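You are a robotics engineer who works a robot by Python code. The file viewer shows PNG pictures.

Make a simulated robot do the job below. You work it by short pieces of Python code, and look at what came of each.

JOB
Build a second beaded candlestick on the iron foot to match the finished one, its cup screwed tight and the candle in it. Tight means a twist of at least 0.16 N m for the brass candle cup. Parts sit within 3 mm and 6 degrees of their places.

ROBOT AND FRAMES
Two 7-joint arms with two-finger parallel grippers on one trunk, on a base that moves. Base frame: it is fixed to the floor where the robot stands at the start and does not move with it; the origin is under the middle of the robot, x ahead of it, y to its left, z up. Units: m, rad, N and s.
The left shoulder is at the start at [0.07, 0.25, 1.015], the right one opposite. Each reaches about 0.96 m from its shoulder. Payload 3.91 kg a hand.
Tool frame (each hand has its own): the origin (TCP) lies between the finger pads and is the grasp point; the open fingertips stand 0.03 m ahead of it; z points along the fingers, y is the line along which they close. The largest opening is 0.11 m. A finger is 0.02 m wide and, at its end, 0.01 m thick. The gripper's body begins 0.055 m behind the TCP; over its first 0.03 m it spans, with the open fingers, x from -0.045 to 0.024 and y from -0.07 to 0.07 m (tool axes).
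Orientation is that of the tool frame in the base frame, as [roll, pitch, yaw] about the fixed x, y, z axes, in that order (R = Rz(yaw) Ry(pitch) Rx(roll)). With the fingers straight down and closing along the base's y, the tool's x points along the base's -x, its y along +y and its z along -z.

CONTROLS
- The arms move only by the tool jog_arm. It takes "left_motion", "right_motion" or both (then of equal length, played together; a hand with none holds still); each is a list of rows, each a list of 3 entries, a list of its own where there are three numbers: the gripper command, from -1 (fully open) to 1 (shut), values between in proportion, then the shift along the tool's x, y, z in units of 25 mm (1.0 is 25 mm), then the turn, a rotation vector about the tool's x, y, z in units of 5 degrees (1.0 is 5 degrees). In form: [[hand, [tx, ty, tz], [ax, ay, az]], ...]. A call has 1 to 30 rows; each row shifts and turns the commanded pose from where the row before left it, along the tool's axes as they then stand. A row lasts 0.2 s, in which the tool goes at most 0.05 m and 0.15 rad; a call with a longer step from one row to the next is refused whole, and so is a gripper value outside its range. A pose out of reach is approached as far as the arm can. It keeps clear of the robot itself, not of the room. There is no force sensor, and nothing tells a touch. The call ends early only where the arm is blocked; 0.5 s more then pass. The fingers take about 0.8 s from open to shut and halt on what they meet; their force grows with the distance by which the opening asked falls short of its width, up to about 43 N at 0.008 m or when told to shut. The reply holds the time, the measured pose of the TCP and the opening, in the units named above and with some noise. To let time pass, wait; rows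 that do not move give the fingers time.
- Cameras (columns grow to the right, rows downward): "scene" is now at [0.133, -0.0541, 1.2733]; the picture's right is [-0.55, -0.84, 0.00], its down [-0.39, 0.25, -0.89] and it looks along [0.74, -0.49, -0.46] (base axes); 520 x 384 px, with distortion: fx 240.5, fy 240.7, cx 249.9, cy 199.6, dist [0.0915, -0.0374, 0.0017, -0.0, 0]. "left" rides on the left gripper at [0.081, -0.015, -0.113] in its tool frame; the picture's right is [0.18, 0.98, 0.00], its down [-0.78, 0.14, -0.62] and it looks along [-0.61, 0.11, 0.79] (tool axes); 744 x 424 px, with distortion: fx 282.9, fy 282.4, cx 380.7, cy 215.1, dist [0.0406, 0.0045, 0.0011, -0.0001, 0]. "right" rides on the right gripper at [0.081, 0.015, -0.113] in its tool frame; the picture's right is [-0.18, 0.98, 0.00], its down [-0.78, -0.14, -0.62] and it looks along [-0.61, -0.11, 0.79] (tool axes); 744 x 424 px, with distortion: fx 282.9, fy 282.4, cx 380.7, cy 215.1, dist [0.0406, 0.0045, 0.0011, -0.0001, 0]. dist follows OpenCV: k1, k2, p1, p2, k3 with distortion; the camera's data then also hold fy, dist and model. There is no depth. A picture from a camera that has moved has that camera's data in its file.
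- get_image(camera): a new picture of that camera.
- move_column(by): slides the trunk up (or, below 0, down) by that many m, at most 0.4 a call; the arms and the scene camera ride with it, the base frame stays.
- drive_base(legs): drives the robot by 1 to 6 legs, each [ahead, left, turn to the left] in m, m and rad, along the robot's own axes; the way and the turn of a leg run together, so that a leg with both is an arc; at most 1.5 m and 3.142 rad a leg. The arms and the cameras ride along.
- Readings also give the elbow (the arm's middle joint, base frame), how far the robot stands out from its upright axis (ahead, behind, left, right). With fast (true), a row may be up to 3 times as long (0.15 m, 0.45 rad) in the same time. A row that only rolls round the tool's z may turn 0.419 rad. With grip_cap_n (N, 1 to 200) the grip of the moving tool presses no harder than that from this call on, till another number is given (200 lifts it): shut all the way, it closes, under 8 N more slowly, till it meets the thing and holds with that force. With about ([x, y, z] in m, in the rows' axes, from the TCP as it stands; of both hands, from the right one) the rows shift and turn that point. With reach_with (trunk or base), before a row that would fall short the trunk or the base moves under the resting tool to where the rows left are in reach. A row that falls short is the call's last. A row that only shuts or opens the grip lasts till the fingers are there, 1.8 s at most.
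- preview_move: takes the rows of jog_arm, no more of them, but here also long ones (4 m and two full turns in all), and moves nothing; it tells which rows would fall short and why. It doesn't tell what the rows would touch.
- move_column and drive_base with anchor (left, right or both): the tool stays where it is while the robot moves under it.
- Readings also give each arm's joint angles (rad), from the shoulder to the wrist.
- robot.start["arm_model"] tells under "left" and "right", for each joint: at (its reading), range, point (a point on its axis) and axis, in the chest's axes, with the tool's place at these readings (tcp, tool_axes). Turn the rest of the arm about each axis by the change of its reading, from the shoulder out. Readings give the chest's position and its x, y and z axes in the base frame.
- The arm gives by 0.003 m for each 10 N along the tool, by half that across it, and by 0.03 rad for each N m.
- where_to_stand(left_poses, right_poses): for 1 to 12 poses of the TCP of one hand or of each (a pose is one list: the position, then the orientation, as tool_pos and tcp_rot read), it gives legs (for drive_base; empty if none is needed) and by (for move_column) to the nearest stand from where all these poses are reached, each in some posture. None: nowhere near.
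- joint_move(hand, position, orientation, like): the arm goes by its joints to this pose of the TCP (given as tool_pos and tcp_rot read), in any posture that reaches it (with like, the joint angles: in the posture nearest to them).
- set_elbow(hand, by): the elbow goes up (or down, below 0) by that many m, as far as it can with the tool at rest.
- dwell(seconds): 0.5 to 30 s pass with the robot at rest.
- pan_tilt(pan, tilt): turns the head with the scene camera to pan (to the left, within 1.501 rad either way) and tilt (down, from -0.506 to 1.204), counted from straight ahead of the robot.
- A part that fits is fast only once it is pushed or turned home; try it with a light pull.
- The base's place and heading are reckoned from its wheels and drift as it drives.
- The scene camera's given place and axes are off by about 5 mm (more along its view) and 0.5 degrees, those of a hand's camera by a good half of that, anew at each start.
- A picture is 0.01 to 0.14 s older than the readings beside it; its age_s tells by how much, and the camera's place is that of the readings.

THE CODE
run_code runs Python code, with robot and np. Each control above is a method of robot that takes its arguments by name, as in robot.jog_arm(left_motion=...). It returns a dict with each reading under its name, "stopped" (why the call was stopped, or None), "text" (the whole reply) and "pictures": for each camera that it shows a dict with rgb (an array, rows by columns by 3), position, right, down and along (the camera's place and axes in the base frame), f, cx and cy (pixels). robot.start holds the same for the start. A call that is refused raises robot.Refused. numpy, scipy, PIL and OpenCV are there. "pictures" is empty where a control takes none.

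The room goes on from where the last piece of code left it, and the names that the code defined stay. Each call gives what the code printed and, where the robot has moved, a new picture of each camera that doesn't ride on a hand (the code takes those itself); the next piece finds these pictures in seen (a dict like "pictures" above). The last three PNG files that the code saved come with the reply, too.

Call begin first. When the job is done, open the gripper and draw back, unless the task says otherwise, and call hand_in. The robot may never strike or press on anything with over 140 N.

Request:
begin()

```text
The code runs in /workdir/runs/start0.
time_s: 0.0
left_tool_pos: [0.5781, 0.0093, 1.0737]
left_tcp_rot: [3.139, 0.0, -3.141]
left_opening: 0.1103
left_joint angles: [1.782, 0.229, -1.197, 1.415, 1.723, -2.011, 1.262]
left_elbow: [0.4543, 0.3238, 1.1042]
right_tool_pos: [0.3954, -0.5299, 1.0931]
right_tcp_rot: [3.139, -0.003, -3.141]
right_opening: 0.1103
right_joint angles: [0.267, 2.033, 0.091, 1.822, 2.11, -1.794, 0.272]
right_elbow: [0.0441, -0.6054, 1.1939]
trunk travel left (down, up): [-0.45, 0.49]
robot x, y, heading: [0.0011, 0.0017, -0.004]
stands out: [0.628, 0.29, 0.401, 0.689]
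chest position: [0.0021, -0.0027, 1.0149]
chest axes: [[1.0, 0.0, -0.0032], [0.0, 1.0, 0.0017], [0.0032, -0.0017, 1.0]]
head pan, tilt: [-0.581, 0.478]
at 0 s; pictures: scene
```

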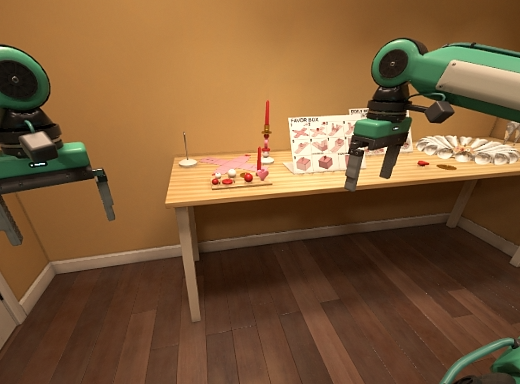

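```python
import json, cv2
from PIL import Image
s=robot.start
for k,v in s.items():
    if k not in('pictures',): print(k, v if k!='text' else '')
p=s['pictures']['scene']
print({k:v for k,v in p.items() if k!='rgb'})
def save(p,name,scale=2,crop=None):
    im=p['rgb'] if isinstance(p,dict) else p
    if crop: im=im[crop[1]:crop[3],crop[0]:crop[2]]
    im=cv2.resize(np.ascontiguousarray(im),None,fx=scale,fy=scale,interpolation=cv2.INTER_CUBIC)
    Image.fromarray(im).save(name)
save(p,'a.png',5,(150,80,400,230))
```

```text
stopped None
text 
time_s 0.0
left_tool_pos [0.5781, 0.0093, 1.0737]
left_tcp_rot [3.139, 0.0, -3.141]
left_opening 0.1103
left_joint angles [1.782, 0.229, -1.197, 1.415, 1.723, -2.011, 1.262]
left_elbow [0.4543, 0.3238, 1.1042]
right_tool_pos [0.3954, -0.5299, 1.0931]
right_tcp_rot [3.139, -0.003, -3.141]
right_opening 0.1103
right_joint angles [0.267, 2.033, 0.091, 1.822, 2.11, -1.794, 0.272]
right_elbow [0.0441, -0.6054, 1.1939]
trunk travel left (down, up) [-0.45, 0.49]
robot x, y, heading [0.0011, 0.0017, -0.004]
stands out [0.628, 0.29, 0.401, 0.689]
chest position [0.0021, -0.0027, 1.0149]
chest axes [[1.0, 0.0, -0.0032], [0.0, 1.0, 0.0017], [0.0032, -0.0017, 1.0]]
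head pan, tilt [-0.581, 0.478]
arm_model {'left': {'at': [1.78163, 0.22811, -1.19782, 1.41511, 1.72334, -2.01097, 1.26117], 'range': [[-1.15192, 2.96706], [-0.40143, 2.56563], [-2.56563, 2.56563], [0.03491, 2.51327], [-2.86234, 2.86234], [-2.00713, 2.00713], [-3.00197, 3.00197]], 'point': [[0.0668, 0.1761, 0.0002], [0.0668, 0.2517, 0.0001], [0.181, 0.2789, 0.0249], [0.4501, 0.3242, 0.0908], [0.501, 0.2296, 0.1444], [0.5701, 0.0132, 0.2525], [0.5703, 0.013, 0.1975]], 'axis': [[0.0, -1.0, 0.0017], [-0.2124, 0.0017, 0.9772], [-0.9519, -0.2265, -0.2065], [0.2783, -0.3564, -0.8919], [-0.2744, 0.8604, -0.4294], [-0.9521, -0.3059, -0.0044], [-0.0054, 0.0023, 1.0]], 'slides': [False, False, False, False, False, False, False], 'tcp': [0.5711, 0.0127, 0.0625], 'tool_axes': [[-1.0, -0.0013, -0.0054], [-0.0013, 1.0, -0.0023], [0.0054, -0.0023, -1.0]]}, 'right': {'at': [0.26669, 2.03261, 0.09093, 1.82195, 2.10958, -1.79402, 0.27157], 'range': [[-1.15192, 2.96706], [-0.40143, 2.56563], [-2.56563, 2.56563], [0.03491, 2.51327], [-2.86234, 2.86234], [-2.00713, 2.00713], [-3.00197, 3.00197]], 'point': [[0.0668, -0.1727, 0.0008], [0.0668, -0.2483, 0.001], [0.0525, -0.3556, 0.0527], [0.038, -0.6053, 0.1802], [0.1515, -0.5914, 0.217], [0.3875, -0.5254, 0.2739], [0.3878, -0.5255, 0.2189]], 'axis': [[0.0, -1.0, 0.0017], [-0.9638, -0.0005, -0.2666], [-0.1188, -0.8945, 0.4309], [-0.3253, 0.4451, 0.8343], [0.9382, 0.2621, 0.226], [0.2682, -0.9633, 0.0034], [0.0054, -0.0021, -1.0]], 'slides': [False, False, False, False, False, False, False], 'tcp': [0.3886, -0.5258, 0.0839], 'tool_axes': [[-1.0, 0.0, -0.0054], [0.0, 1.0, -0.0021], [0.0054, -0.0021, -1.0]]}}
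{'position': array([ 0.133 , -0.0541,  1.2733]), 'right': array([-5.495e-01, -8.355e-01,  3.000e-04]), 'down': array([-0.3871,  0.2543, -0.8863]), 'along': array([ 0.7404, -0.4871, -0.4632]), 'f': 240.5, 'cx': 249.9, 'cy': 199.6, 'fy': 240.7, 'dist': array([ 0.0915, -0.0374,  0.0017, -0.    ,  0.    ]), 'model': 'radial', 'age_s': 0.019}
at 0 s; pictures: a.png
```

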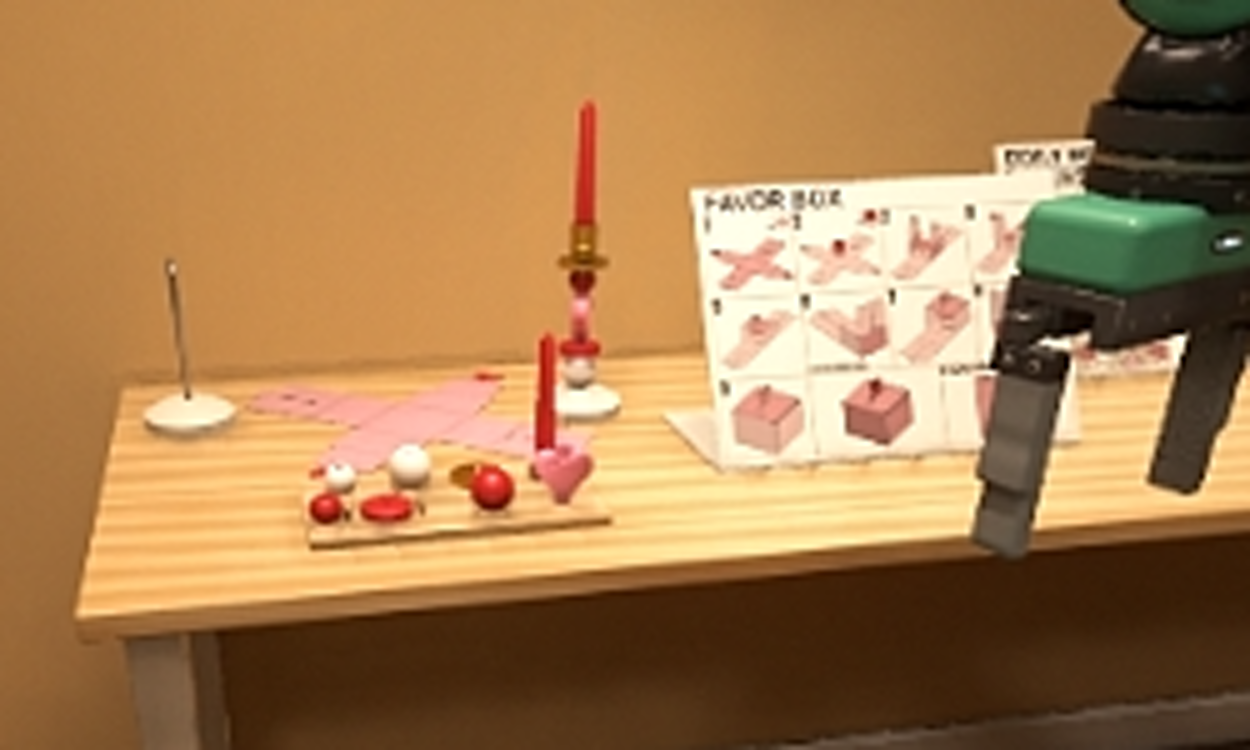

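```python
from scipy.spatial.transform import Rotation as Rot
def Kd(p):
    K=np.array([[p['f'],0,p['cx']],[0,p.get('fy',p['f']),p['cy']],[0,0,1.]])
    return K,np.array(p.get('dist',np.zeros(5)),float)
def ray(p,u,v):
    K,d=Kd(p)
    x,y=cv2.undistortPoints(np.array([[[u,v]]],float),K,d).ravel()
    r=x*np.array(p['right'])+y*np.array(p['down'])+np.array(p['along'])
    return np.array(p['position']),r/np.linalg.norm(r)
def onz(p,u,v,z):
    o,r=ray(p,u,v); return o+r*(z-o[2])/r[2]
def proj(p,X):
    K,d=Kd(p)
    X=np.atleast_2d(X)-np.array(p['position'])
    C=np.stack([X@np.array(p['right']),X@np.array(p['down']),X@np.array(p['along'])],1)
    return cv2.projectPoints(C,np.zeros(3),np.zeros(3),K,d)[0].reshape(-1,2)
def tri(obs):
    A=np.zeros((3,3));b=np.zeros(3)
    for p,u,v in obs:
        o,r=ray(p,u,v);M=np.eye(3)-np.outer(r,r);A+=M;b+=M@o
    X=np.linalg.solve(A,b)
    return X,[np.round(proj(p,X)[0]-[u,v],1) for p,u,v in obs]
np.set_printoptions(precision=4,suppress=True)
print('leg',onz(p,196,321,0),onz(p,450,230,0), 'wall',onz(p,60,273,0),onz(p,300,233,0),onz(p,440,223,0))
for z in (.72,.76,.8,.85):
    print(z,[onz(p,u,v,z) for u,v in[(166,202),(174,157),(400,185),(188,163),(267,160),(240,186)]])
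r=robot.pan_tilt(pan=0,tilt=0.6); save(r['pictures']['scene'],'a.png')
r=robot.pan_tilt(pan=-1.3,tilt=0.6); save(r['pictures']['scene'],'b.png')
```

```text
leg [ 1.0824 -0.3082  0.    ] [ 0.7058 -2.5648  0.    ] wall [1.9748 0.3312 0.    ] [ 1.3801 -1.4139  0.    ] [ 0.8046 -2.6198  0.    ]
0.72 [array([ 1.2192, -0.2841,  0.72  ]), array([ 1.894 , -0.5407,  0.72  ]), array([ 0.7131, -1.4153,  0.72  ]), array([ 1.711 , -0.5783,  0.72  ]), array([ 1.4655, -1.0785,  0.72  ]), array([ 1.1842, -0.6796,  0.72  ])]
0.76 [array([ 1.1407, -0.2675,  0.76  ]), array([ 1.7667, -0.5055,  0.76  ]), array([ 0.6711, -1.3169,  0.76  ]), array([ 1.5969, -0.5404,  0.76  ]), array([ 1.3691, -1.0044,  0.76  ]), array([ 1.1082, -0.6344,  0.76  ])]
0.8 [array([ 1.0622, -0.2509,  0.8   ]), array([ 1.6394, -0.4703,  0.8   ]), array([ 0.6292, -1.2185,  0.8   ]), array([ 1.4829, -0.5025,  0.8   ]), array([ 1.2728, -0.9304,  0.8   ]), array([ 1.0322, -0.5892,  0.8   ])]
0.85 [array([ 0.964 , -0.2301,  0.85  ]), array([ 1.4803, -0.4264,  0.85  ]), array([ 0.5768, -1.0955,  0.85  ]), array([ 1.3403, -0.4551,  0.85  ]), array([ 1.1524, -0.8378,  0.85  ]), array([ 0.9372, -0.5327,  0.85  ])]
Traceback (most recent call last):
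  File "code2", line 28, in <module>
    r=robot.pan_tilt(pan=0,tilt=0.6); save(r['pictures']['scene'],'a.png')
                                           ~~~~~~~~~~~~~^^^^^^^^^
KeyError: 'scene'
at 1 s; pictures: scene
```

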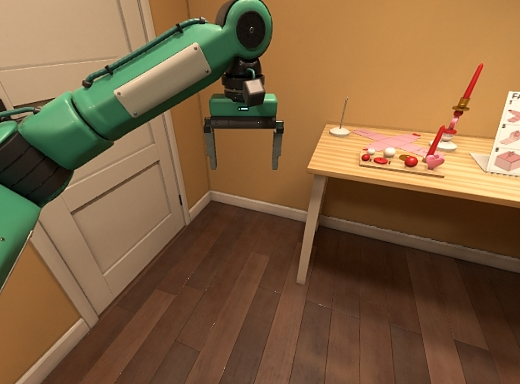

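```python
def img(c):
    return robot.get_image(camera=c)['pictures'][c]
p1=img('scene')
r=robot.pan_tilt(pan=-1.3,tilt=0.7); p2=img('scene'); save(p2,'a.png')
r=robot.pan_tilt(pan=1.3,tilt=0.7); p3=img('scene'); save(p3,'b.png')
r=robot.pan_tilt(pan=-0.4,tilt=1.2); p4=img('scene'); save(p4,'c.png')
print(r['text'])
print(onz(p1,301,283,0), [onz(p1,u,v,.78) for u,v in [(308,168),(326,124),(519,202)]])
```

```text
time_s: 8.1
left_tool_pos: [0.5781, 0.0095, 1.074]
left_tcp_rot: [3.139, 0.0, -3.141]
left_opening: 0.1103
left_joint angles: [1.782, 0.229, -1.197, 1.414, 1.724, -2.012, 1.262]
left_elbow: [0.4543, 0.3238, 1.1042]
right_tool_pos: [0.395, -0.5298, 1.0929]
right_tcp_rot: [3.139, -0.003, -3.141]
right_opening: 0.1103
right_joint angles: [0.269, 2.032, 0.091, 1.822, 2.11, -1.796, 0.272]
right_elbow: [0.039, -0.6062, 1.1952]
trunk travel left (down, up): [-0.45, 0.49]
robot x, y, heading: [0.0011, 0.0017, -0.004]
stands out: [0.628, 0.29, 0.401, 0.689]
chest position: [0.0021, -0.0027, 1.0149]
chest axes: [[1.0, 0.0, -0.0032], [0.0, 1.0, 0.0017], [0.0032, -0.0017, 1.0]]
head pan, tilt: [-0.398, 1.199]
[ 1.0811 -0.3125  0.    ] [array([ 1.0844, -0.2539,  0.78  ]), array([ 1.6825, -0.483 ,  0.78  ]), array([ 0.8299, -0.8898,  0.78  ])]
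at 8 s; pictures: scene, a.png, b.png, c.png
```

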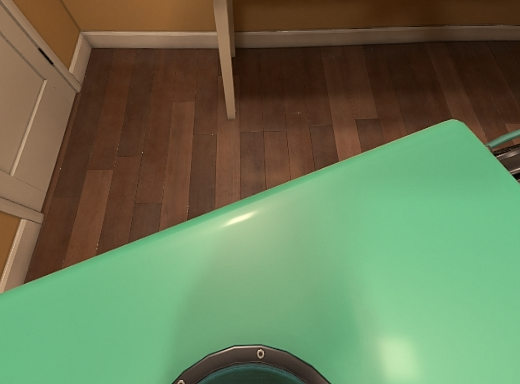

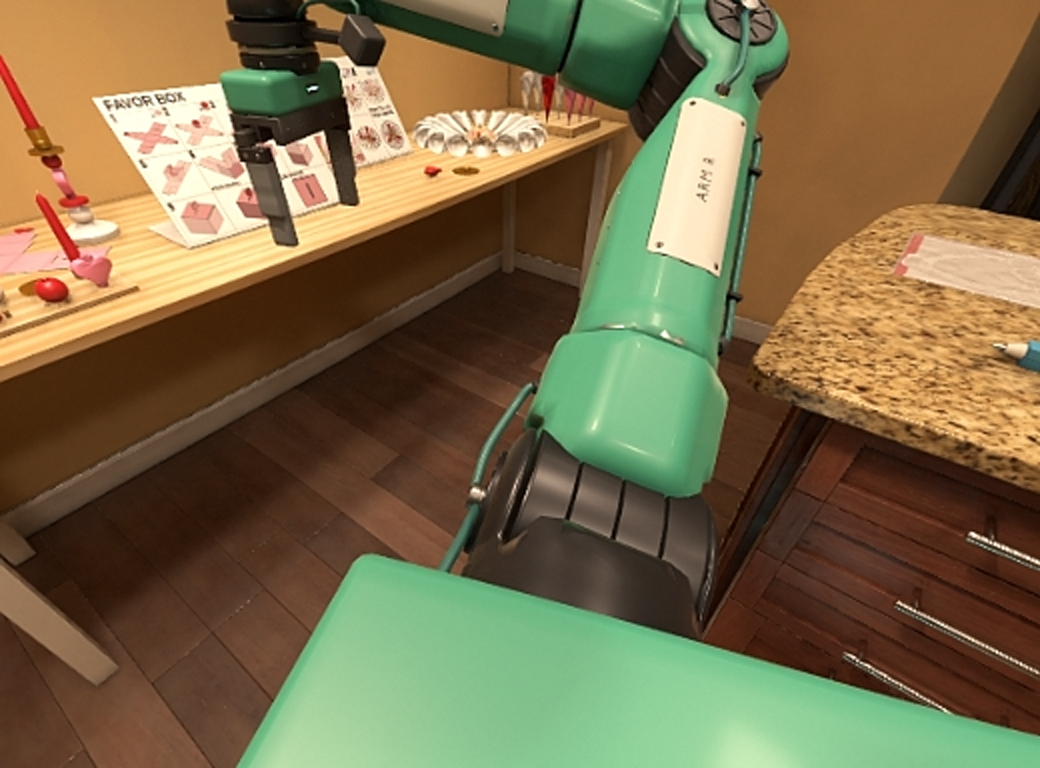

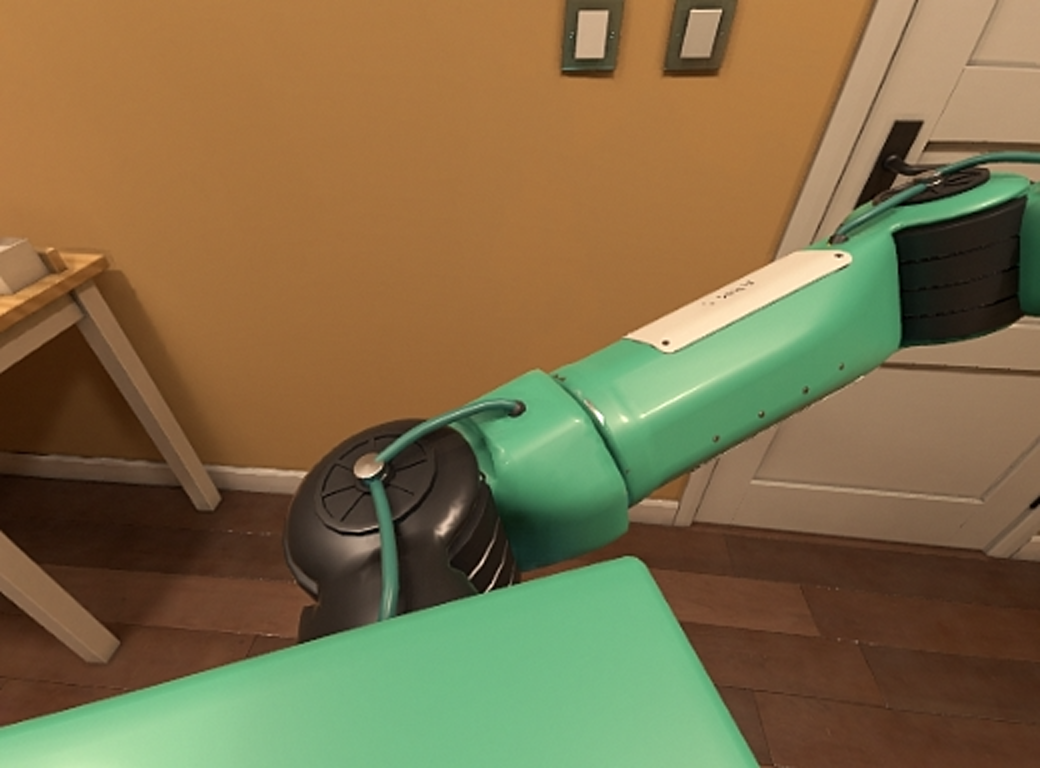

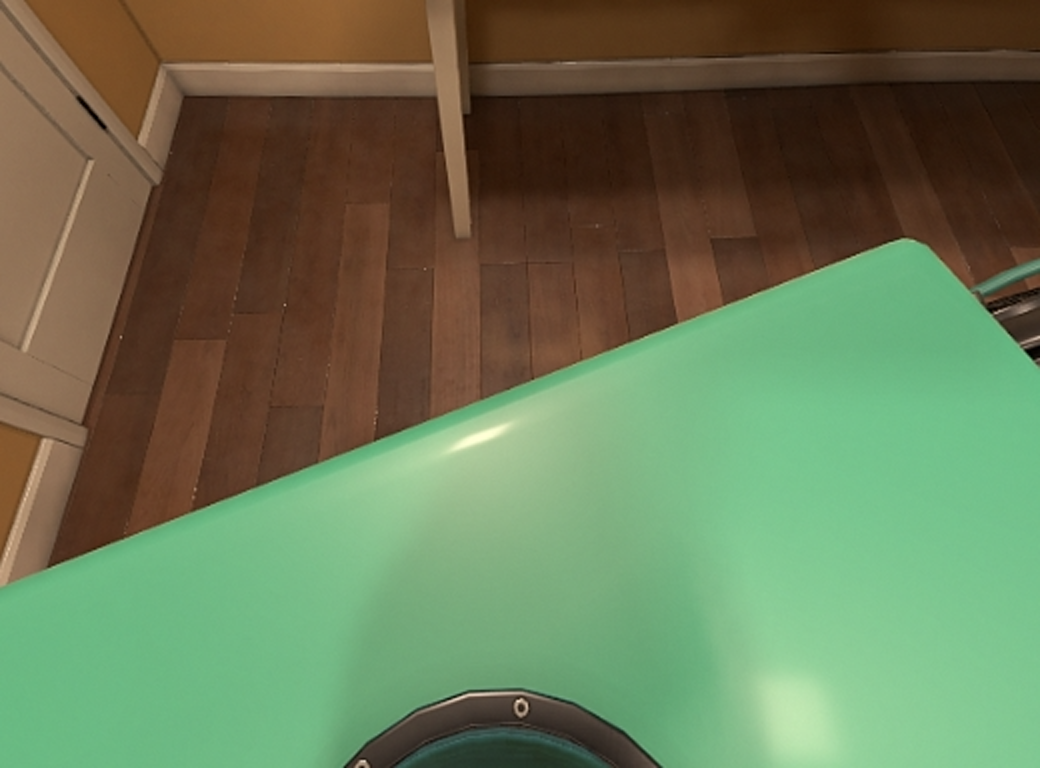

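```python
print([onz(p2,u,v,.9) for u,v in [(378,180),(445,105),(519,240)]])
r=robot.move_column(by=0.2)
r=robot.pan_tilt(pan=0,tilt=0.6)
r=robot.drive_base(legs=[[0.3,0,0],[0,0,-0.385],[0.25,-0.15,0]])
print(r['text'])
p=img('scene'); save(p,'a.png')
```

```text
[array([-0.0962, -0.646 ,  0.9   ]), array([-0.3985, -1.2524,  0.9   ]), array([-0.3145, -0.5124,  0.9   ])]
time_s: 18.2
left_tool_pos: [1.0119, -0.4428, 1.2739]
left_tcp_rot: [-3.142, -0.001, 2.758]
left_opening: 0.1103
left_joint angles: [1.784, 0.227, -1.194, 1.414, 1.724, -2.016, 1.262]
left_elbow: [1.0142, -0.1067, 1.3019]
right_tool_pos: [0.6398, -0.8727, 1.2941]
right_tcp_rot: [3.14, -0.002, 2.756]
right_opening: 0.1103
right_joint angles: [0.267, 2.035, 0.093, 1.82, 2.114, -1.798, 0.271]
right_elbow: [0.285, -0.8132, 1.3935]
trunk travel left (down, up): [-0.648, 0.292]
robot x, y, heading: [0.4718, -0.2332, -0.386]
stands out: [0.628, 0.29, 0.401, 0.689]
chest position: [0.4759, -0.2378, 1.2123]
chest axes: [[0.9266, -0.376, -0.0029], [0.376, 0.9266, 0.0016], [0.0021, -0.0025, 1.0]]
head pan, tilt: [-0.002, 0.602]
at 18 s; pictures: scene, a.png
```

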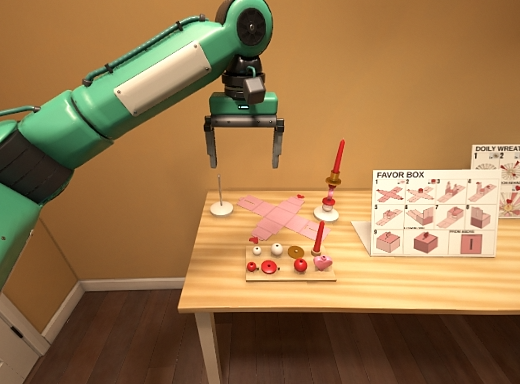

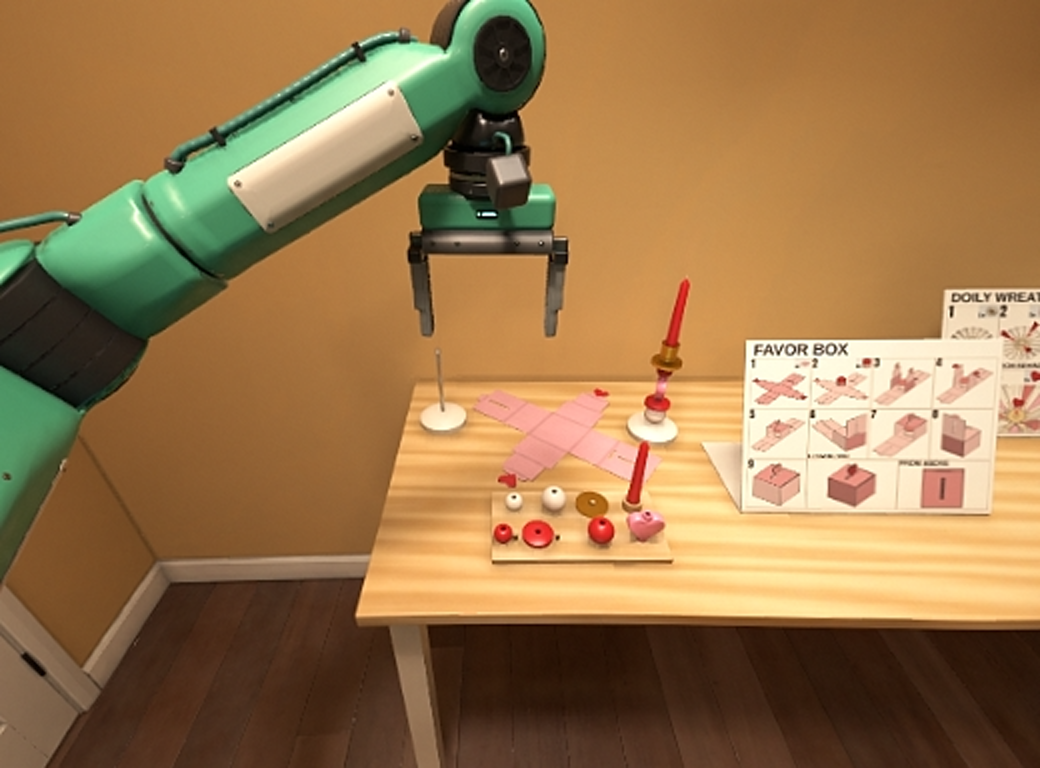

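```python
p0=robot.start['pictures']['scene']; p5=p
for nm,a,b in [('corner',(165.5,202),(178,308)),('footrod',(187.5,159.5),(221,205)),('rodtop',(184,132),(219,175)),('candletop',(267.6,100),(343,139.5)),('rackFL',(212,188),(246,279)),('rackFR',(271.5,183),(336,279))]:
    print(nm,tri([(p0,*a),(p5,*b)]))
pl=img('left'); save(pl,'a.png'); pr=img('right'); save(pr,'b.png')
save(p5,'c.png',7,(195,130,365,290))
```

```text
corner (array([ 1.0632, -0.2502,  0.7996]), [array([0.3, 0.1]), array([-0.3, -0. ])])
footrod (array([ 1.4667, -0.4982,  0.8265]), [array([0.2, 0. ]), array([-0.3, -0.1])])
rodtop (array([ 1.458 , -0.4974,  0.9839]), [array([0.5, 0.1]), array([-0.6, -0.1])])
candletop (array([ 1.2551, -0.9077,  1.1419]), [array([ 0.3, -0.1]), array([-0.5,  0.1])])
rackFL (array([ 1.075 , -0.4653,  0.8044]), [array([0.2, 0. ]), array([-0.3, -0. ])])
rackFR (array([ 0.9688, -0.7316,  0.8051]), [array([ 0.4, -0.1]), array([-0.7,  0. ])])
at 18 s; pictures: a.png, b.png, c.png
```

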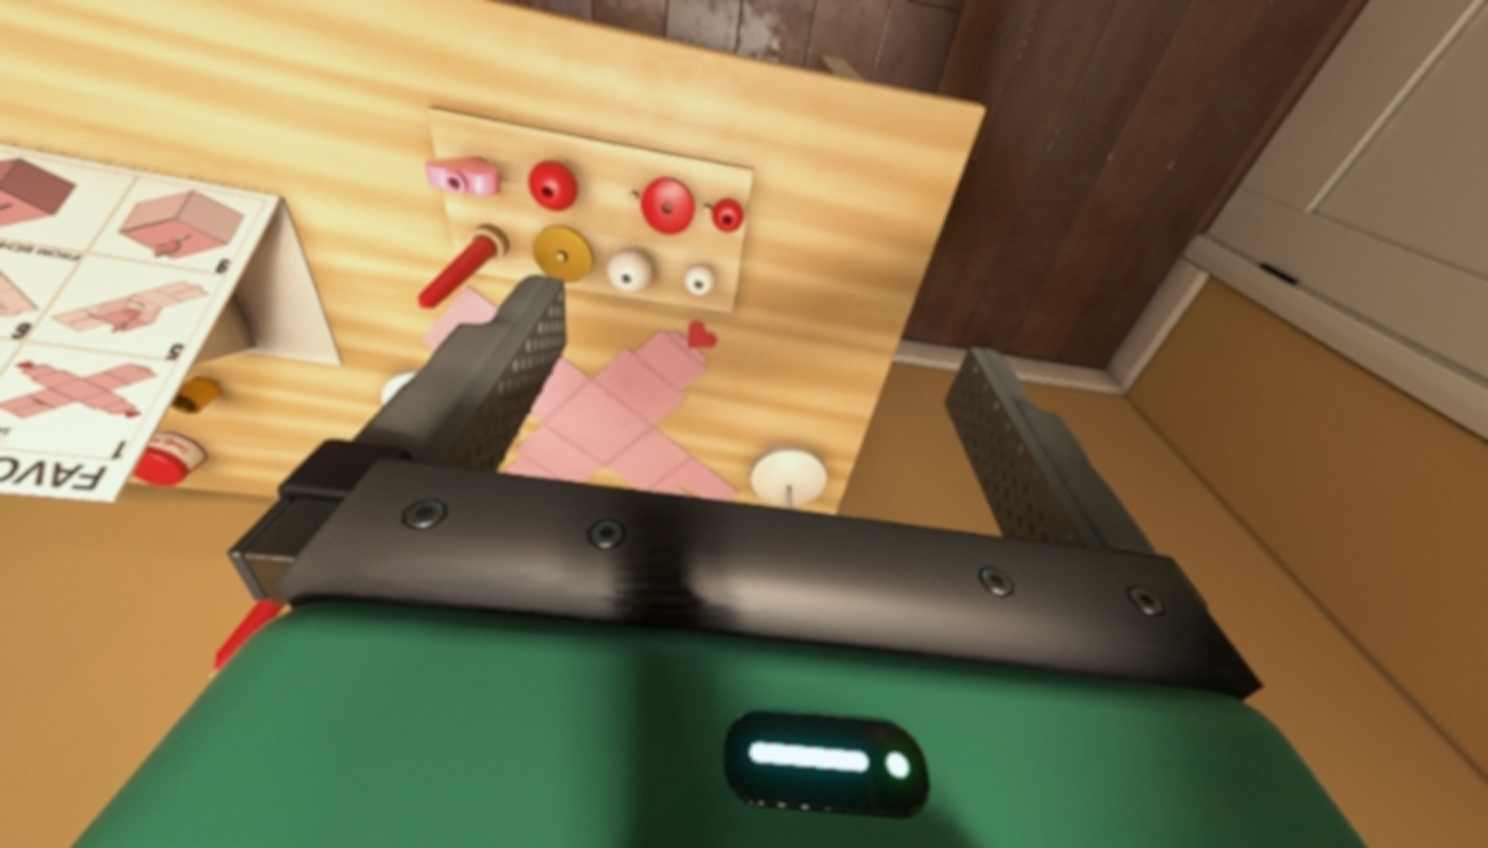

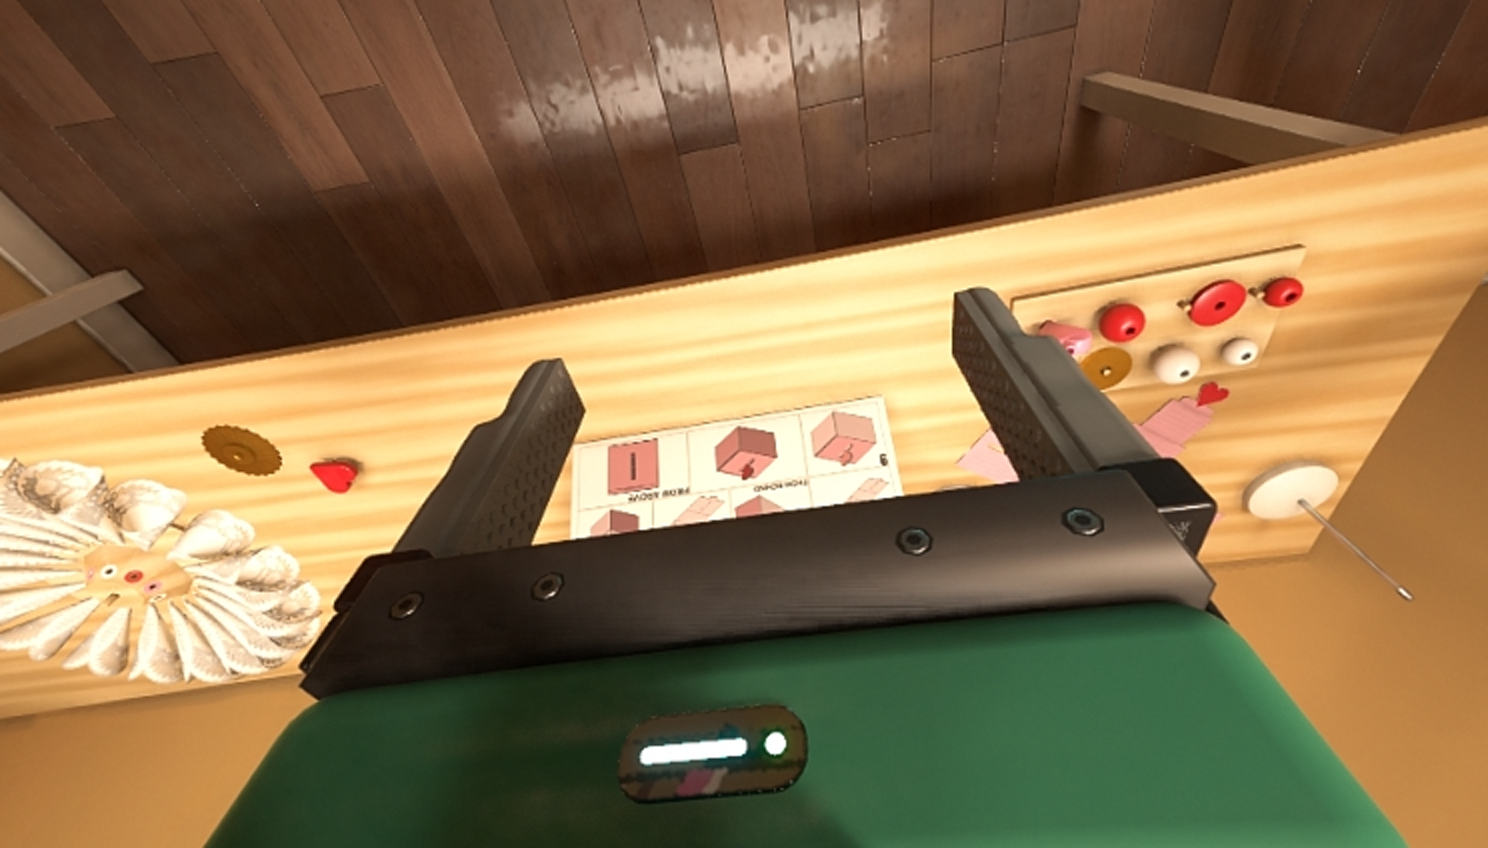

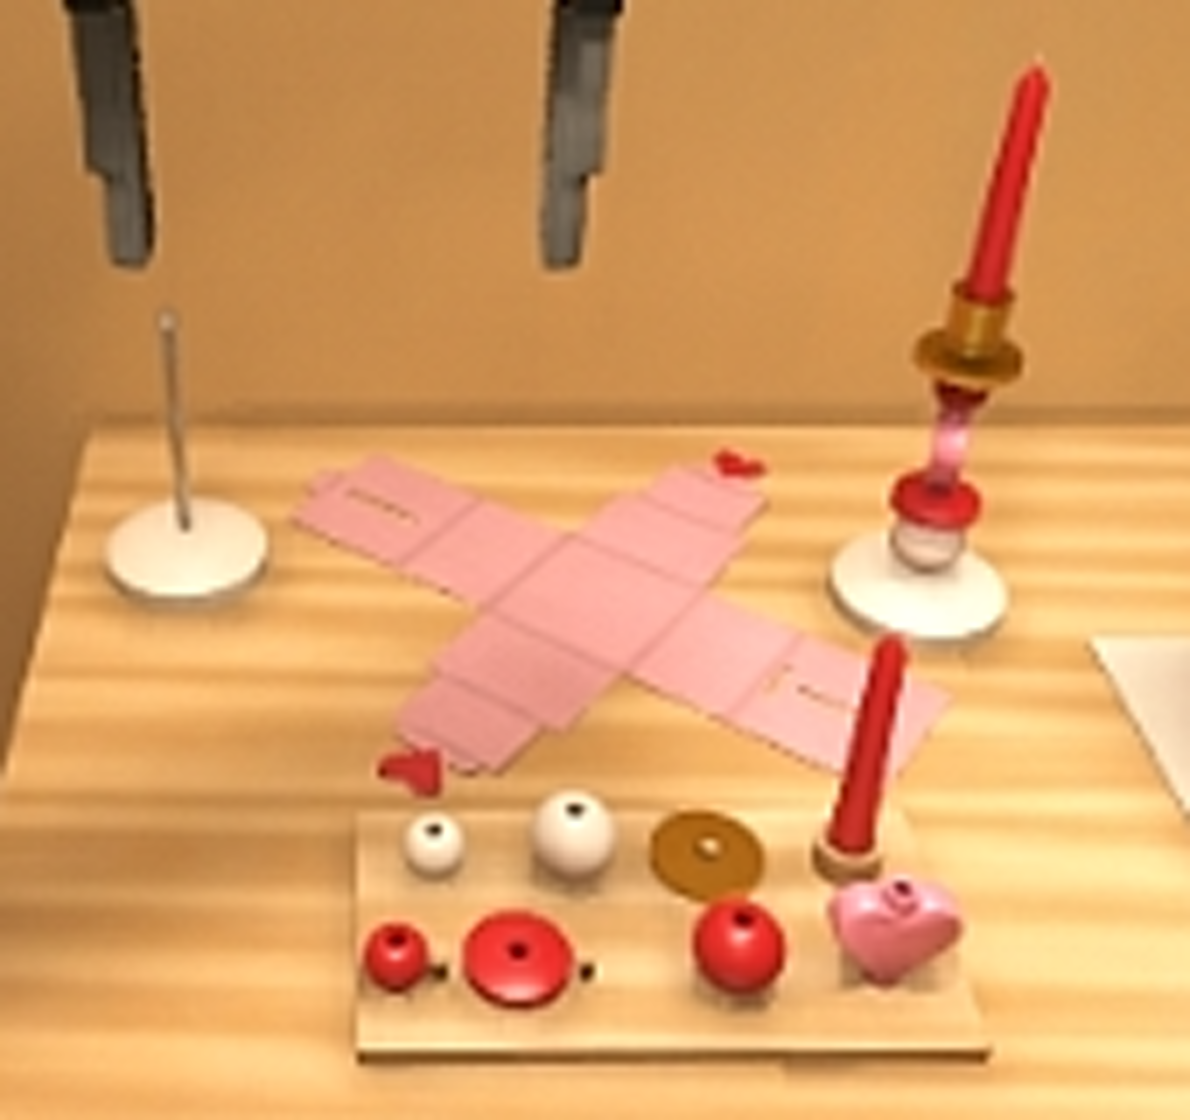

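```python
TH=-0.385
RT=Rot.from_euler('z',TH).as_matrix()   # table->base
def T(p): # picture to table frame
    q=dict(p)
    for k in('position','right','down','along'): q[k]=RT.T@np.array(p[k])
    return q
last={}
def upd(r):
    for k,v in r.items():
        if k not in('pictures',): last[k]=v
    if r.get('stopped'): print('STOPPED',r['stopped'])
    return r
def img(c):
    r=robot.get_image(camera=c); upd(r); q=T(r['pictures'][c])
    q['poses']={h:pose(h) for h in('left','right')}
    return q
def pose(h):
    return RT.T@np.array(last[h+'_tool_pos']), RT.T@Rot.from_euler('xyz',last[h+'_tcp_rot']).as_matrix()
def ori(yaw,tilt,roll=0):
    # fingers point along heading yaw (deg, table frame), tilt deg below horizontal; roll 0: camera on top/far side
    y,t=np.radians([yaw,tilt])
    z=np.array([np.cos(y)*np.cos(t),np.sin(y)*np.cos(t),-np.sin(t)])
    x=np.array([np.cos(y)*np.sin(t),np.sin(y)*np.sin(t),np.cos(t)])
    return np.stack([x,np.cross(z,x),z],1)@Rot.from_euler('z',roll,degrees=True).as_matrix()
def b_pose(P,R): return list(RT@np.array(P))+list(Rot.from_matrix(RT@R).as_euler('xyz'))
grip={'left':-1,'right':-1}
def rows_to(P0,R0,P1,R1,g,step=0.03,astep=0.12,nmin=1):
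    d=np.array(P1)-P0; rv=Rot.from_matrix(R0.T@R1).as_rotvec()
    n=int(max(nmin,np.ceil(np.linalg.norm(d)/step),np.ceil(np.linalg.norm(rv)/astep)))
    rows=[];R=R0.copy()
    for i in range(n):
        rows.append([float(g),list(map(float,R.T@d/n/0.025)),list(map(float,np.degrees(rv/n)/5))])
        R=R@Rot.from_rotvec(rv/n).as_matrix()
    return rows
def jog(h,rows,**kw):
    for i in range(0,len(rows),30):
        r=upd(robot.jog_arm(**{h+'_motion':rows[i:i+30]},**kw))
        if r['stopped']: break
    return r
def err(h,P,R):
    p,r=pose(h); return (np.array(P)-p)*1000, np.degrees(Rot.from_matrix(R@r.T).as_rotvec())
def move(h,P,R=None,step=0.03,astep=0.12,v=True,**kw):
    P0,R0=pose(h)
    if R is None: R=R0
    r=jog(h,rows_to(P0,R0,P,R,grip[h],step,astep),**kw)
    if v: print(h,'at',pose(h)[0],'err',*[np.round(e,1) for e in err(h,P,R)],'q',last[h+'_joint angles'])
    return r
def prev(h,P,R):
    P0,R0=pose(h)
    rows=rows_to(P0,R0,P,R,grip[h],0.05,0.15)
    if len(rows)>30: rows=rows_to(P0,R0,P,R,grip[h],10,10,30)
    r=robot.preview_move(**{h+'_motion':rows}); print(r['text']); return r
def jmove(h,P,R,like=None):
    bp=b_pose(P,R); kw={} if like is None else {'like':list(like)}
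    r=upd(robot.joint_move(hand=h,position=bp[:3],orientation=bp[3:],**kw))
    print(h,'at',pose(h)[0],'err',*[np.round(e,1) for e in err(h,P,R)],'q',last[h+'_joint angles'],'elbow',RT.T@np.array(last[h+'_elbow']))
    return r
def base():
    x,y,a=last['robot x, y, heading']; return RT.T@np.array([x,y,0]), a-TH
upd(r); q=img('right'); print(pose('left'),pose('right'),base())
p0T,p5T,plT,prT=T(p0),T(p5),T(pl),T(pr)
print('cup',onz(plT,99,197,.812),'jar',onz(plT,85,225,.82))
print('sign',[onz(p5T,u,v,.8) for u,v in[(371,256),(496,257),(351,221)]], tri([(p0T,288.5,117.5),(p5T,373,170)]))
print('wall',onz(p5T,82,291,0),onz(p5T,48,345,0),onz(p5T,180,289,0))
prev('right',[0.95,-0.40,1.30],ori(0,60))
prev('left',[1.0,0.2,1.30],ori(0,60))
```

```text
(array([ 1.1041, -0.0304,  1.2739]), array([[-1.    , -0.0014, -0.001 ],
       [-0.0014,  1.    ,  0.0004],
       [ 0.001 ,  0.0004, -1.    ]])) (array([ 0.9207, -0.5685,  1.2941]), array([[-1.    ,  0.0006, -0.002 ],
       [ 0.0006,  1.    ,  0.0016],
       [ 0.002 ,  0.0016, -1.    ]])) (array([ 0.5248, -0.0389,  0.    ]), -0.0010000000000000009)
cup [ 1.5281 -0.6261  0.812 ] jar [ 1.6187 -0.683   0.82  ]
sign [array([ 1.2752, -0.4696,  0.8   ]), array([ 1.2783, -0.8893,  0.8   ]), array([ 1.467 , -0.4676,  0.8   ])] (array([ 1.4266, -0.466 ,  1.0614]), [array([ 0.1, -0. ]), array([-0.1,  0. ])])
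wall [1.7106 1.0881 0.    ] [1.3743 1.0798 0.    ] [1.7079 0.4392 0.    ]
right hand would fall short: row 19, 20, 21 (row 19: joint 2, 7 at its end (1 is at the shoulder); short by 0.005 m and 0.052 rad; another posture of the arm reaches the last pose; with reach_with the robot looks for a place from which the rows are in reach)
left hand would fall short: row 16, 17, 18, 19, 20, 21 (row 16: joint 1, 3, 7 at its end (1 is at the shoulder); short by 0.01 m and 0.14 rad; another posture of the arm reaches the last pose; with reach_with the robot looks for a place from which the rows are in reach)
at 18 s; pictures: scene
```

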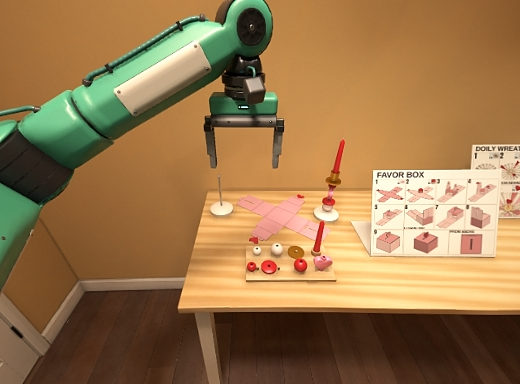

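```python
from scipy.optimize import least_squares
AM=robot.start['arm_model']
def _rot(a,t):
    K=np.array([[0,-a[2],a[1]],[a[2],0,-a[0]],[-a[1],a[0],0]]);return np.eye(3)+np.sin(t)*K+(1-np.cos(t))*K@K
def fkc(h,q,pts=False):
    m=AM[h];R=np.eye(3);t=np.zeros(3);P=[]
    for i in range(7):
        a=np.array(m['axis'][i]);a/=np.linalg.norm(a);c=np.array(m['point'][i])
        P.append(R@c+t)
        Ri=_rot(a,q[i]-m['at'][i]);t=t+R@(c-Ri@c);R=R@Ri
    out=(R@np.array(m['tcp'])+t,R@np.array(m['tool_axes']).T)
    return out+(np.array(P),) if pts else out
def chest(): return RT.T@np.array(last['chest position']),RT.T@np.array(last['chest axes']).T
def fk(h,q,ch=None):
    c,Rc=ch or chest();p,R,P=fkc(h,q,True);return c+Rc@p,Rc@R,c+P@Rc.T
def ik(h,P,R,q0=None,ch=None,wmid=0.003):
    c,Rc=ch or chest();Pc=Rc.T@(np.array(P)-c);Rr=Rc.T@R
    lo,hi=np.array(AM[h]['range']).T;mid=(lo+hi)/2;hw=(hi-lo)/2
    def f(q):
        p,r=fkc(h,q);return np.r_[(p-Pc)*3,Rot.from_matrix(r@Rr.T).as_rotvec(),wmid*((q-mid)/hw)**3*3]
    s=least_squares(f,np.clip(q0,lo+1e-3,hi-1e-3),bounds=(lo,hi),max_nfev=60)
    return s.x,np.linalg.norm(s.fun[:6]),np.min(np.minimum(s.x-lo,hi-s.x))
def iks(h,P,R,ch=None,n=14,show=True):
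    lo,hi=np.array(AM[h]['range']).T;rng=np.random.default_rng(0);out=[]
    for i in range(n):
        q,e,m=ik(h,P,R,last[h+'_joint angles'] if i==0 else rng.uniform(lo,hi),ch)
        if e<0.01 and not any(np.abs(q-o[0]).max()<0.3 for o in out): out.append((q,m,fk(h,q,ch)[2][3]))
    out.sort(key=lambda o:-o[1])
    if show:
        for q,m,e in out: print('  ',np.round(q,2),'margin %.2f'%m,'elbow',np.round(e,2))
    return out
for h in('left','right'): print(fk(h,last[h+'_joint angles'])[:2],pose(h)[0])
print('R');iks('right',[0.95,-0.40,1.30],ori(0,60))
print('R');iks('right',[1.1,-0.30,1.10],ori(0,30))
print('L');iks('left',[1.1,0.2,1.10],ori(0,30))
```

```text
(array([ 1.1009, -0.0291,  1.2757]), array([[-1.    , -0.0005,  0.0032],
       [-0.0005,  1.    ,  0.0001],
       [-0.0032,  0.0002, -1.    ]])) [ 1.1041 -0.0304  1.2739]
(array([ 0.9181, -0.5674,  1.296 ]), array([[-1.    ,  0.0003,  0.0006],
       [ 0.0003,  1.    ,  0.0006],
       [-0.0005,  0.0007, -1.    ]])) [ 0.9207 -0.5685  1.2941]
R
   [ 0.07  1.96  0.56  2.23  1.9  -1.42 -2.32] margin 0.29 elbow [ 0.6  -0.66  1.38]
   [ 0.17  2.04  0.42  2.23 -1.2   1.33  0.79] margin 0.29 elbow [ 0.58 -0.64  1.4 ]
   [ 2.19  1.33 -1.4   2.23 -1.39  1.77  0.91] margin 0.24 elbow [ 0.69 -0.67  1.28]
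R
   [ 1.39  1.11 -1.42  2.34  0.49 -1.29 -1.79] margin 0.18 elbow [ 0.79 -0.64  1.18]
   [ 1.26  1.1  -1.28  2.34 -2.65  1.32  1.29] margin 0.18 elbow [ 0.79 -0.64  1.16]
   [-0.81  2.27  0.61  2.34  0.45 -1.01 -1.22] margin 0.18 elbow [ 0.8  -0.59  1.39]
   [-0.86  2.23  0.67  2.34 -2.68  1.04  1.87] margin 0.17 elbow [ 0.8  -0.6   1.37]
   [ 0.88  0.99 -0.83  2.34 -2.69  1.43  1.08] margin 0.17 elbow [ 0.78 -0.62  1.08]
L
   [ 1.42  1.06 -1.46  2.34  0.48 -1.34 -1.75] margin 0.17 elbow [0.81 0.55 1.18]
   [-0.85  2.32  0.66  2.34  0.47 -1.06 -1.19] margin 0.17 elbow [0.82 0.5  1.39]
   [ 1.24  1.04 -1.25  2.34 -2.67  1.38  1.3 ] margin 0.17 elbow [0.81 0.54 1.15]
   [-0.89  2.29  0.71  2.34 -2.66  1.08  1.9 ] margin 0.17 elbow [0.82 0.5  1.37]
   [ 0.44 -0.22  0.08  2.34 -0.13 -1.71  2.93] margin 0.07 elbow [0.78 0.13 0.87]
at 18 s; pictures: none, as the robot has not moved
```

```python
jmove('left',[1.08,0.2,1.25],ori(0,40),like=[1.6,1.06,-1.46,2.2,0.6,-1.34,-1.75])
jmove('right',[1.08,-0.35,1.25],ori(0,40),like=[1.6,1.11,-1.42,2.2,0.6,-1.29,-1.79])
a=img('right');save(a,'a.png');b=img('left');save(b,'b.png')
print(last['stands out'])
```

```text
left at [1.0796 0.2005 1.2504] err [ 0.4 -0.5 -0.4] [-0.1 -0.   0.2] q [1.806, 1.009, -1.328, 2.244, 1.122, -1.538, -1.941] elbow [0.8207 0.5395 1.2722]
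right at [ 1.0797 -0.3507  1.2494] err [0.3 0.7 0.6] [-0.1 -0.2 -0. ] q [2.084, 1.206, -1.648, 2.229, 1.21, -1.328, -2.066] elbow [ 0.7358 -0.6527  1.2953]
[0.583, 0.29, 0.651, 0.689]
at 28 s; pictures: scene, a.png, b.png
```

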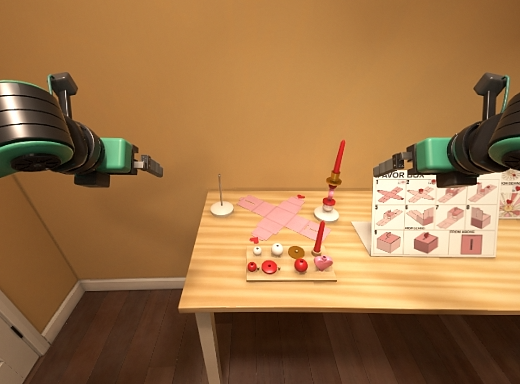

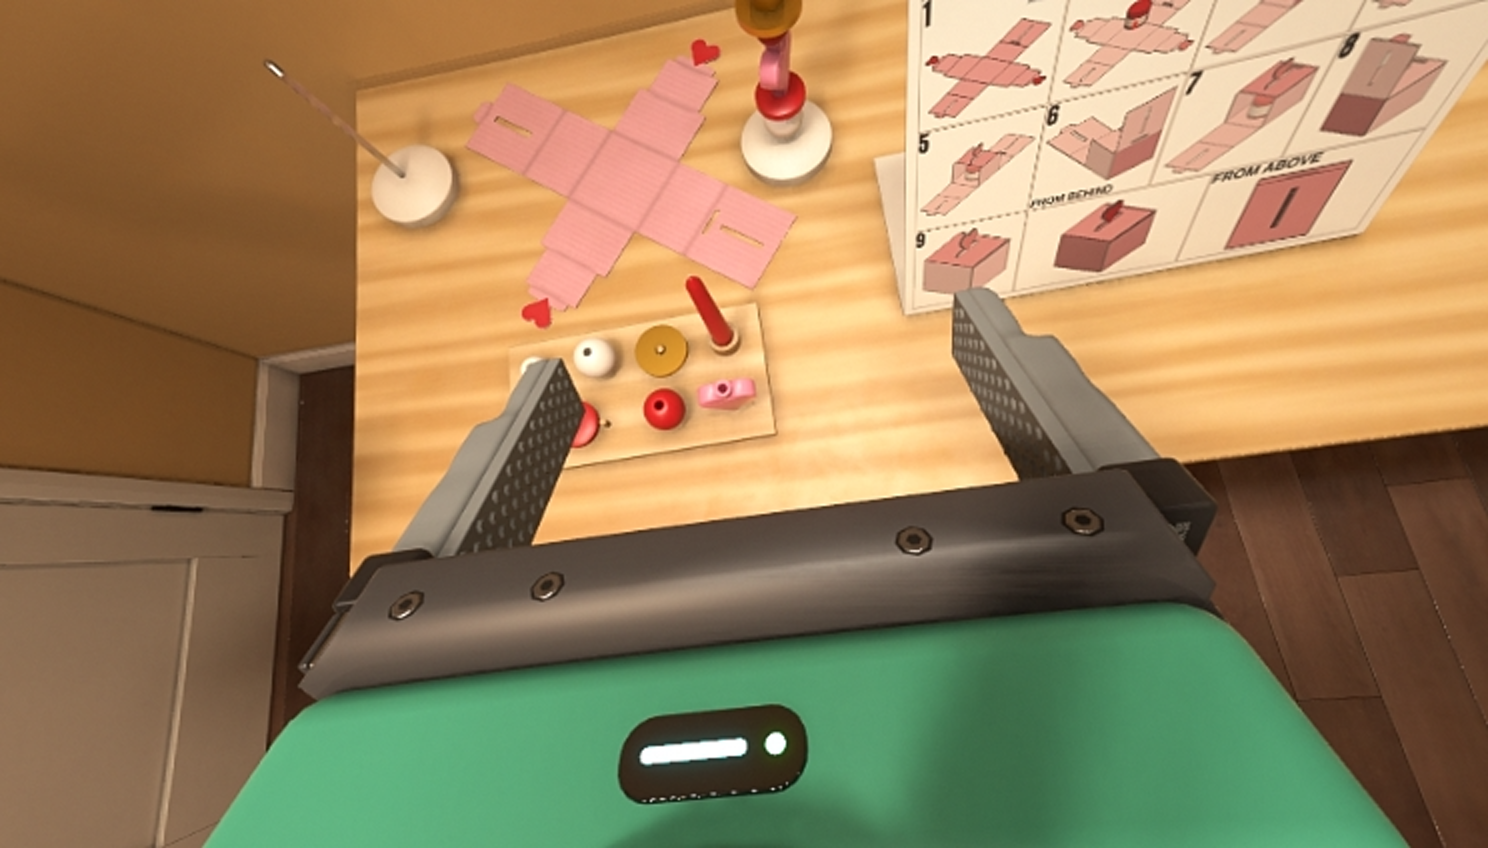

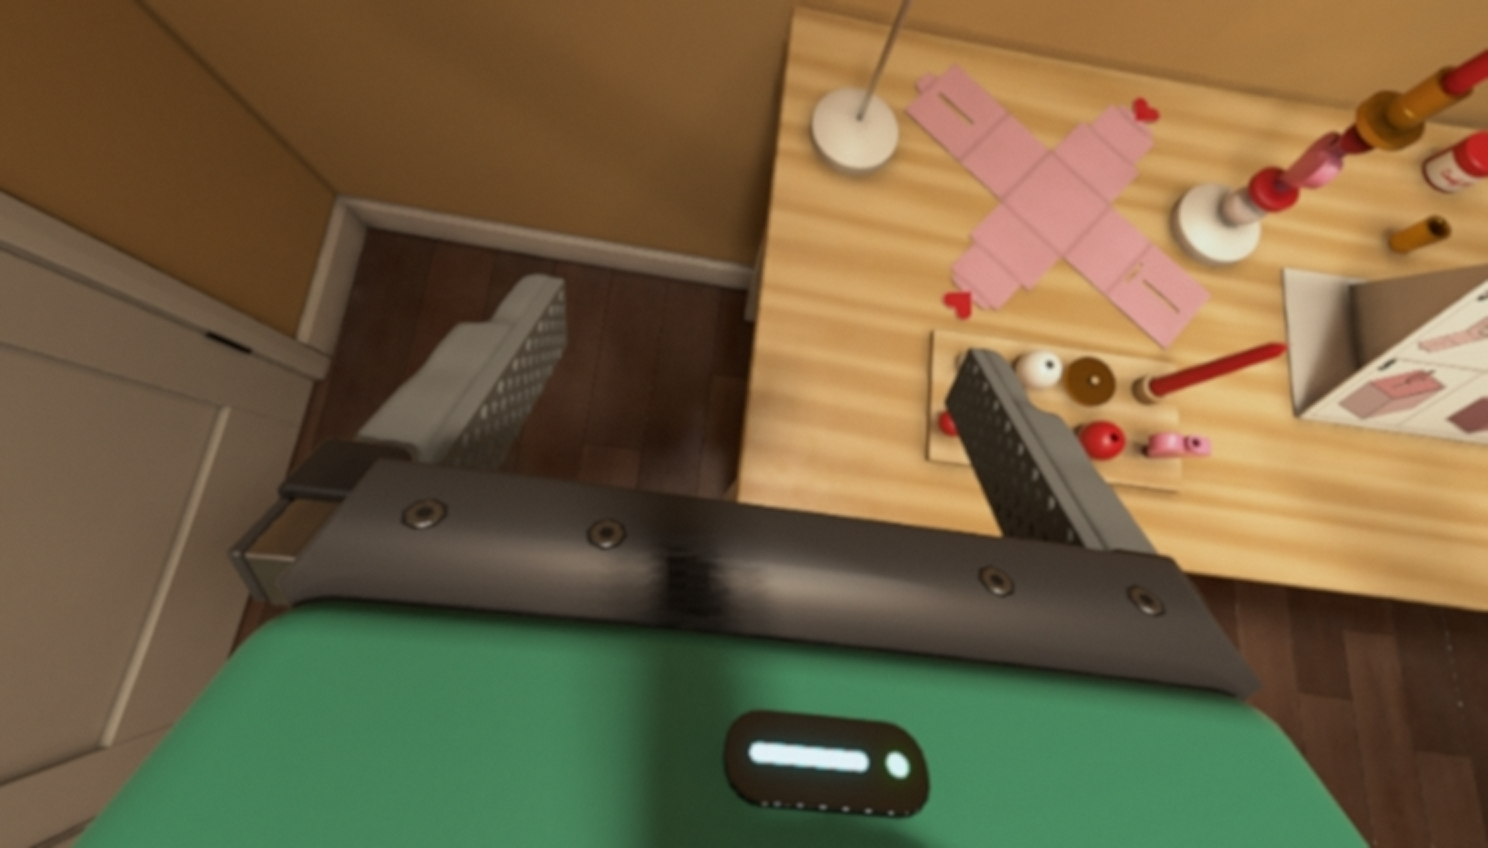

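```python
surv=[a,b]
r=upd(robot.drive_base(legs=[[0.22,0.12,0]]))
print(base(),chest()[0],pose('right')[0])
a=img('right');save(a,'a.png');b=img('left');save(b,'b.png')
for P,R in [([1.38,-0.17,1.0],ori(-55,5)),([1.54,0.088,1.0],ori(20,30)),([1.54,0.088,0.85],ori(20,30)),([1.22,-0.25,0.85],ori(0,30))]:
    print(P);iks('right',P,R)
```

```text
(array([0.7522, 0.0823, 0.    ]), -0.008000000000000007) [0.7544 0.0817 1.2133] [ 1.3051 -0.23    1.249 ]
[1.38, -0.17, 1.0]
   [ 0.37  0.04 -0.44  1.78 -1.23 -1.53 -2.1 ] margin 0.44 elbow [ 0.98 -0.17  0.85]
   [ 0.35 -0.02 -0.39  1.78  1.87  1.47  1.02] margin 0.38 elbow [ 0.97 -0.15  0.84]
   [ 1.81  0.25 -2.46  1.78 -2.36  1.97  2.59] margin 0.03 elbow [ 1.2  -0.25  1.29]
   [ 1.8   0.26 -2.44  1.78  0.77 -1.98 -0.56] margin 0.02 elbow [ 1.2  -0.26  1.29]
[1.54, 0.088, 1.0]
   [ 1.37  0.34 -1.58  1.42  0.46 -0.81 -1.97] margin 0.75 elbow [ 1.2  -0.28  1.14]
   [ 1.3   0.34 -1.47  1.42 -2.7   0.84  1.09] margin 0.16 elbow [ 1.19 -0.28  1.11]
[1.54, 0.088, 0.85]
   [ 1.12  0.27 -1.55  1.21  0.17 -0.64 -1.87] margin 0.67 elbow [ 1.17 -0.25  1.04]
[1.22, -0.25, 0.85]
   [-0.28 -0.14  0.35  2.26  0.37 -0.98  2.7 ] margin 0.26 elbow [ 0.73 -0.12  0.83]
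   [ 0.26  1.24 -1.05  2.26 -0.35 -0.95 -1.53] margin 0.26 elbow [ 0.87 -0.54  1.08]
   [-0.33  0.02  0.25  2.26 -2.82  0.92 -0.23] margin 0.04 elbow [ 0.71 -0.18  0.83]
at 31 s; pictures: scene, a.png, b.png
```

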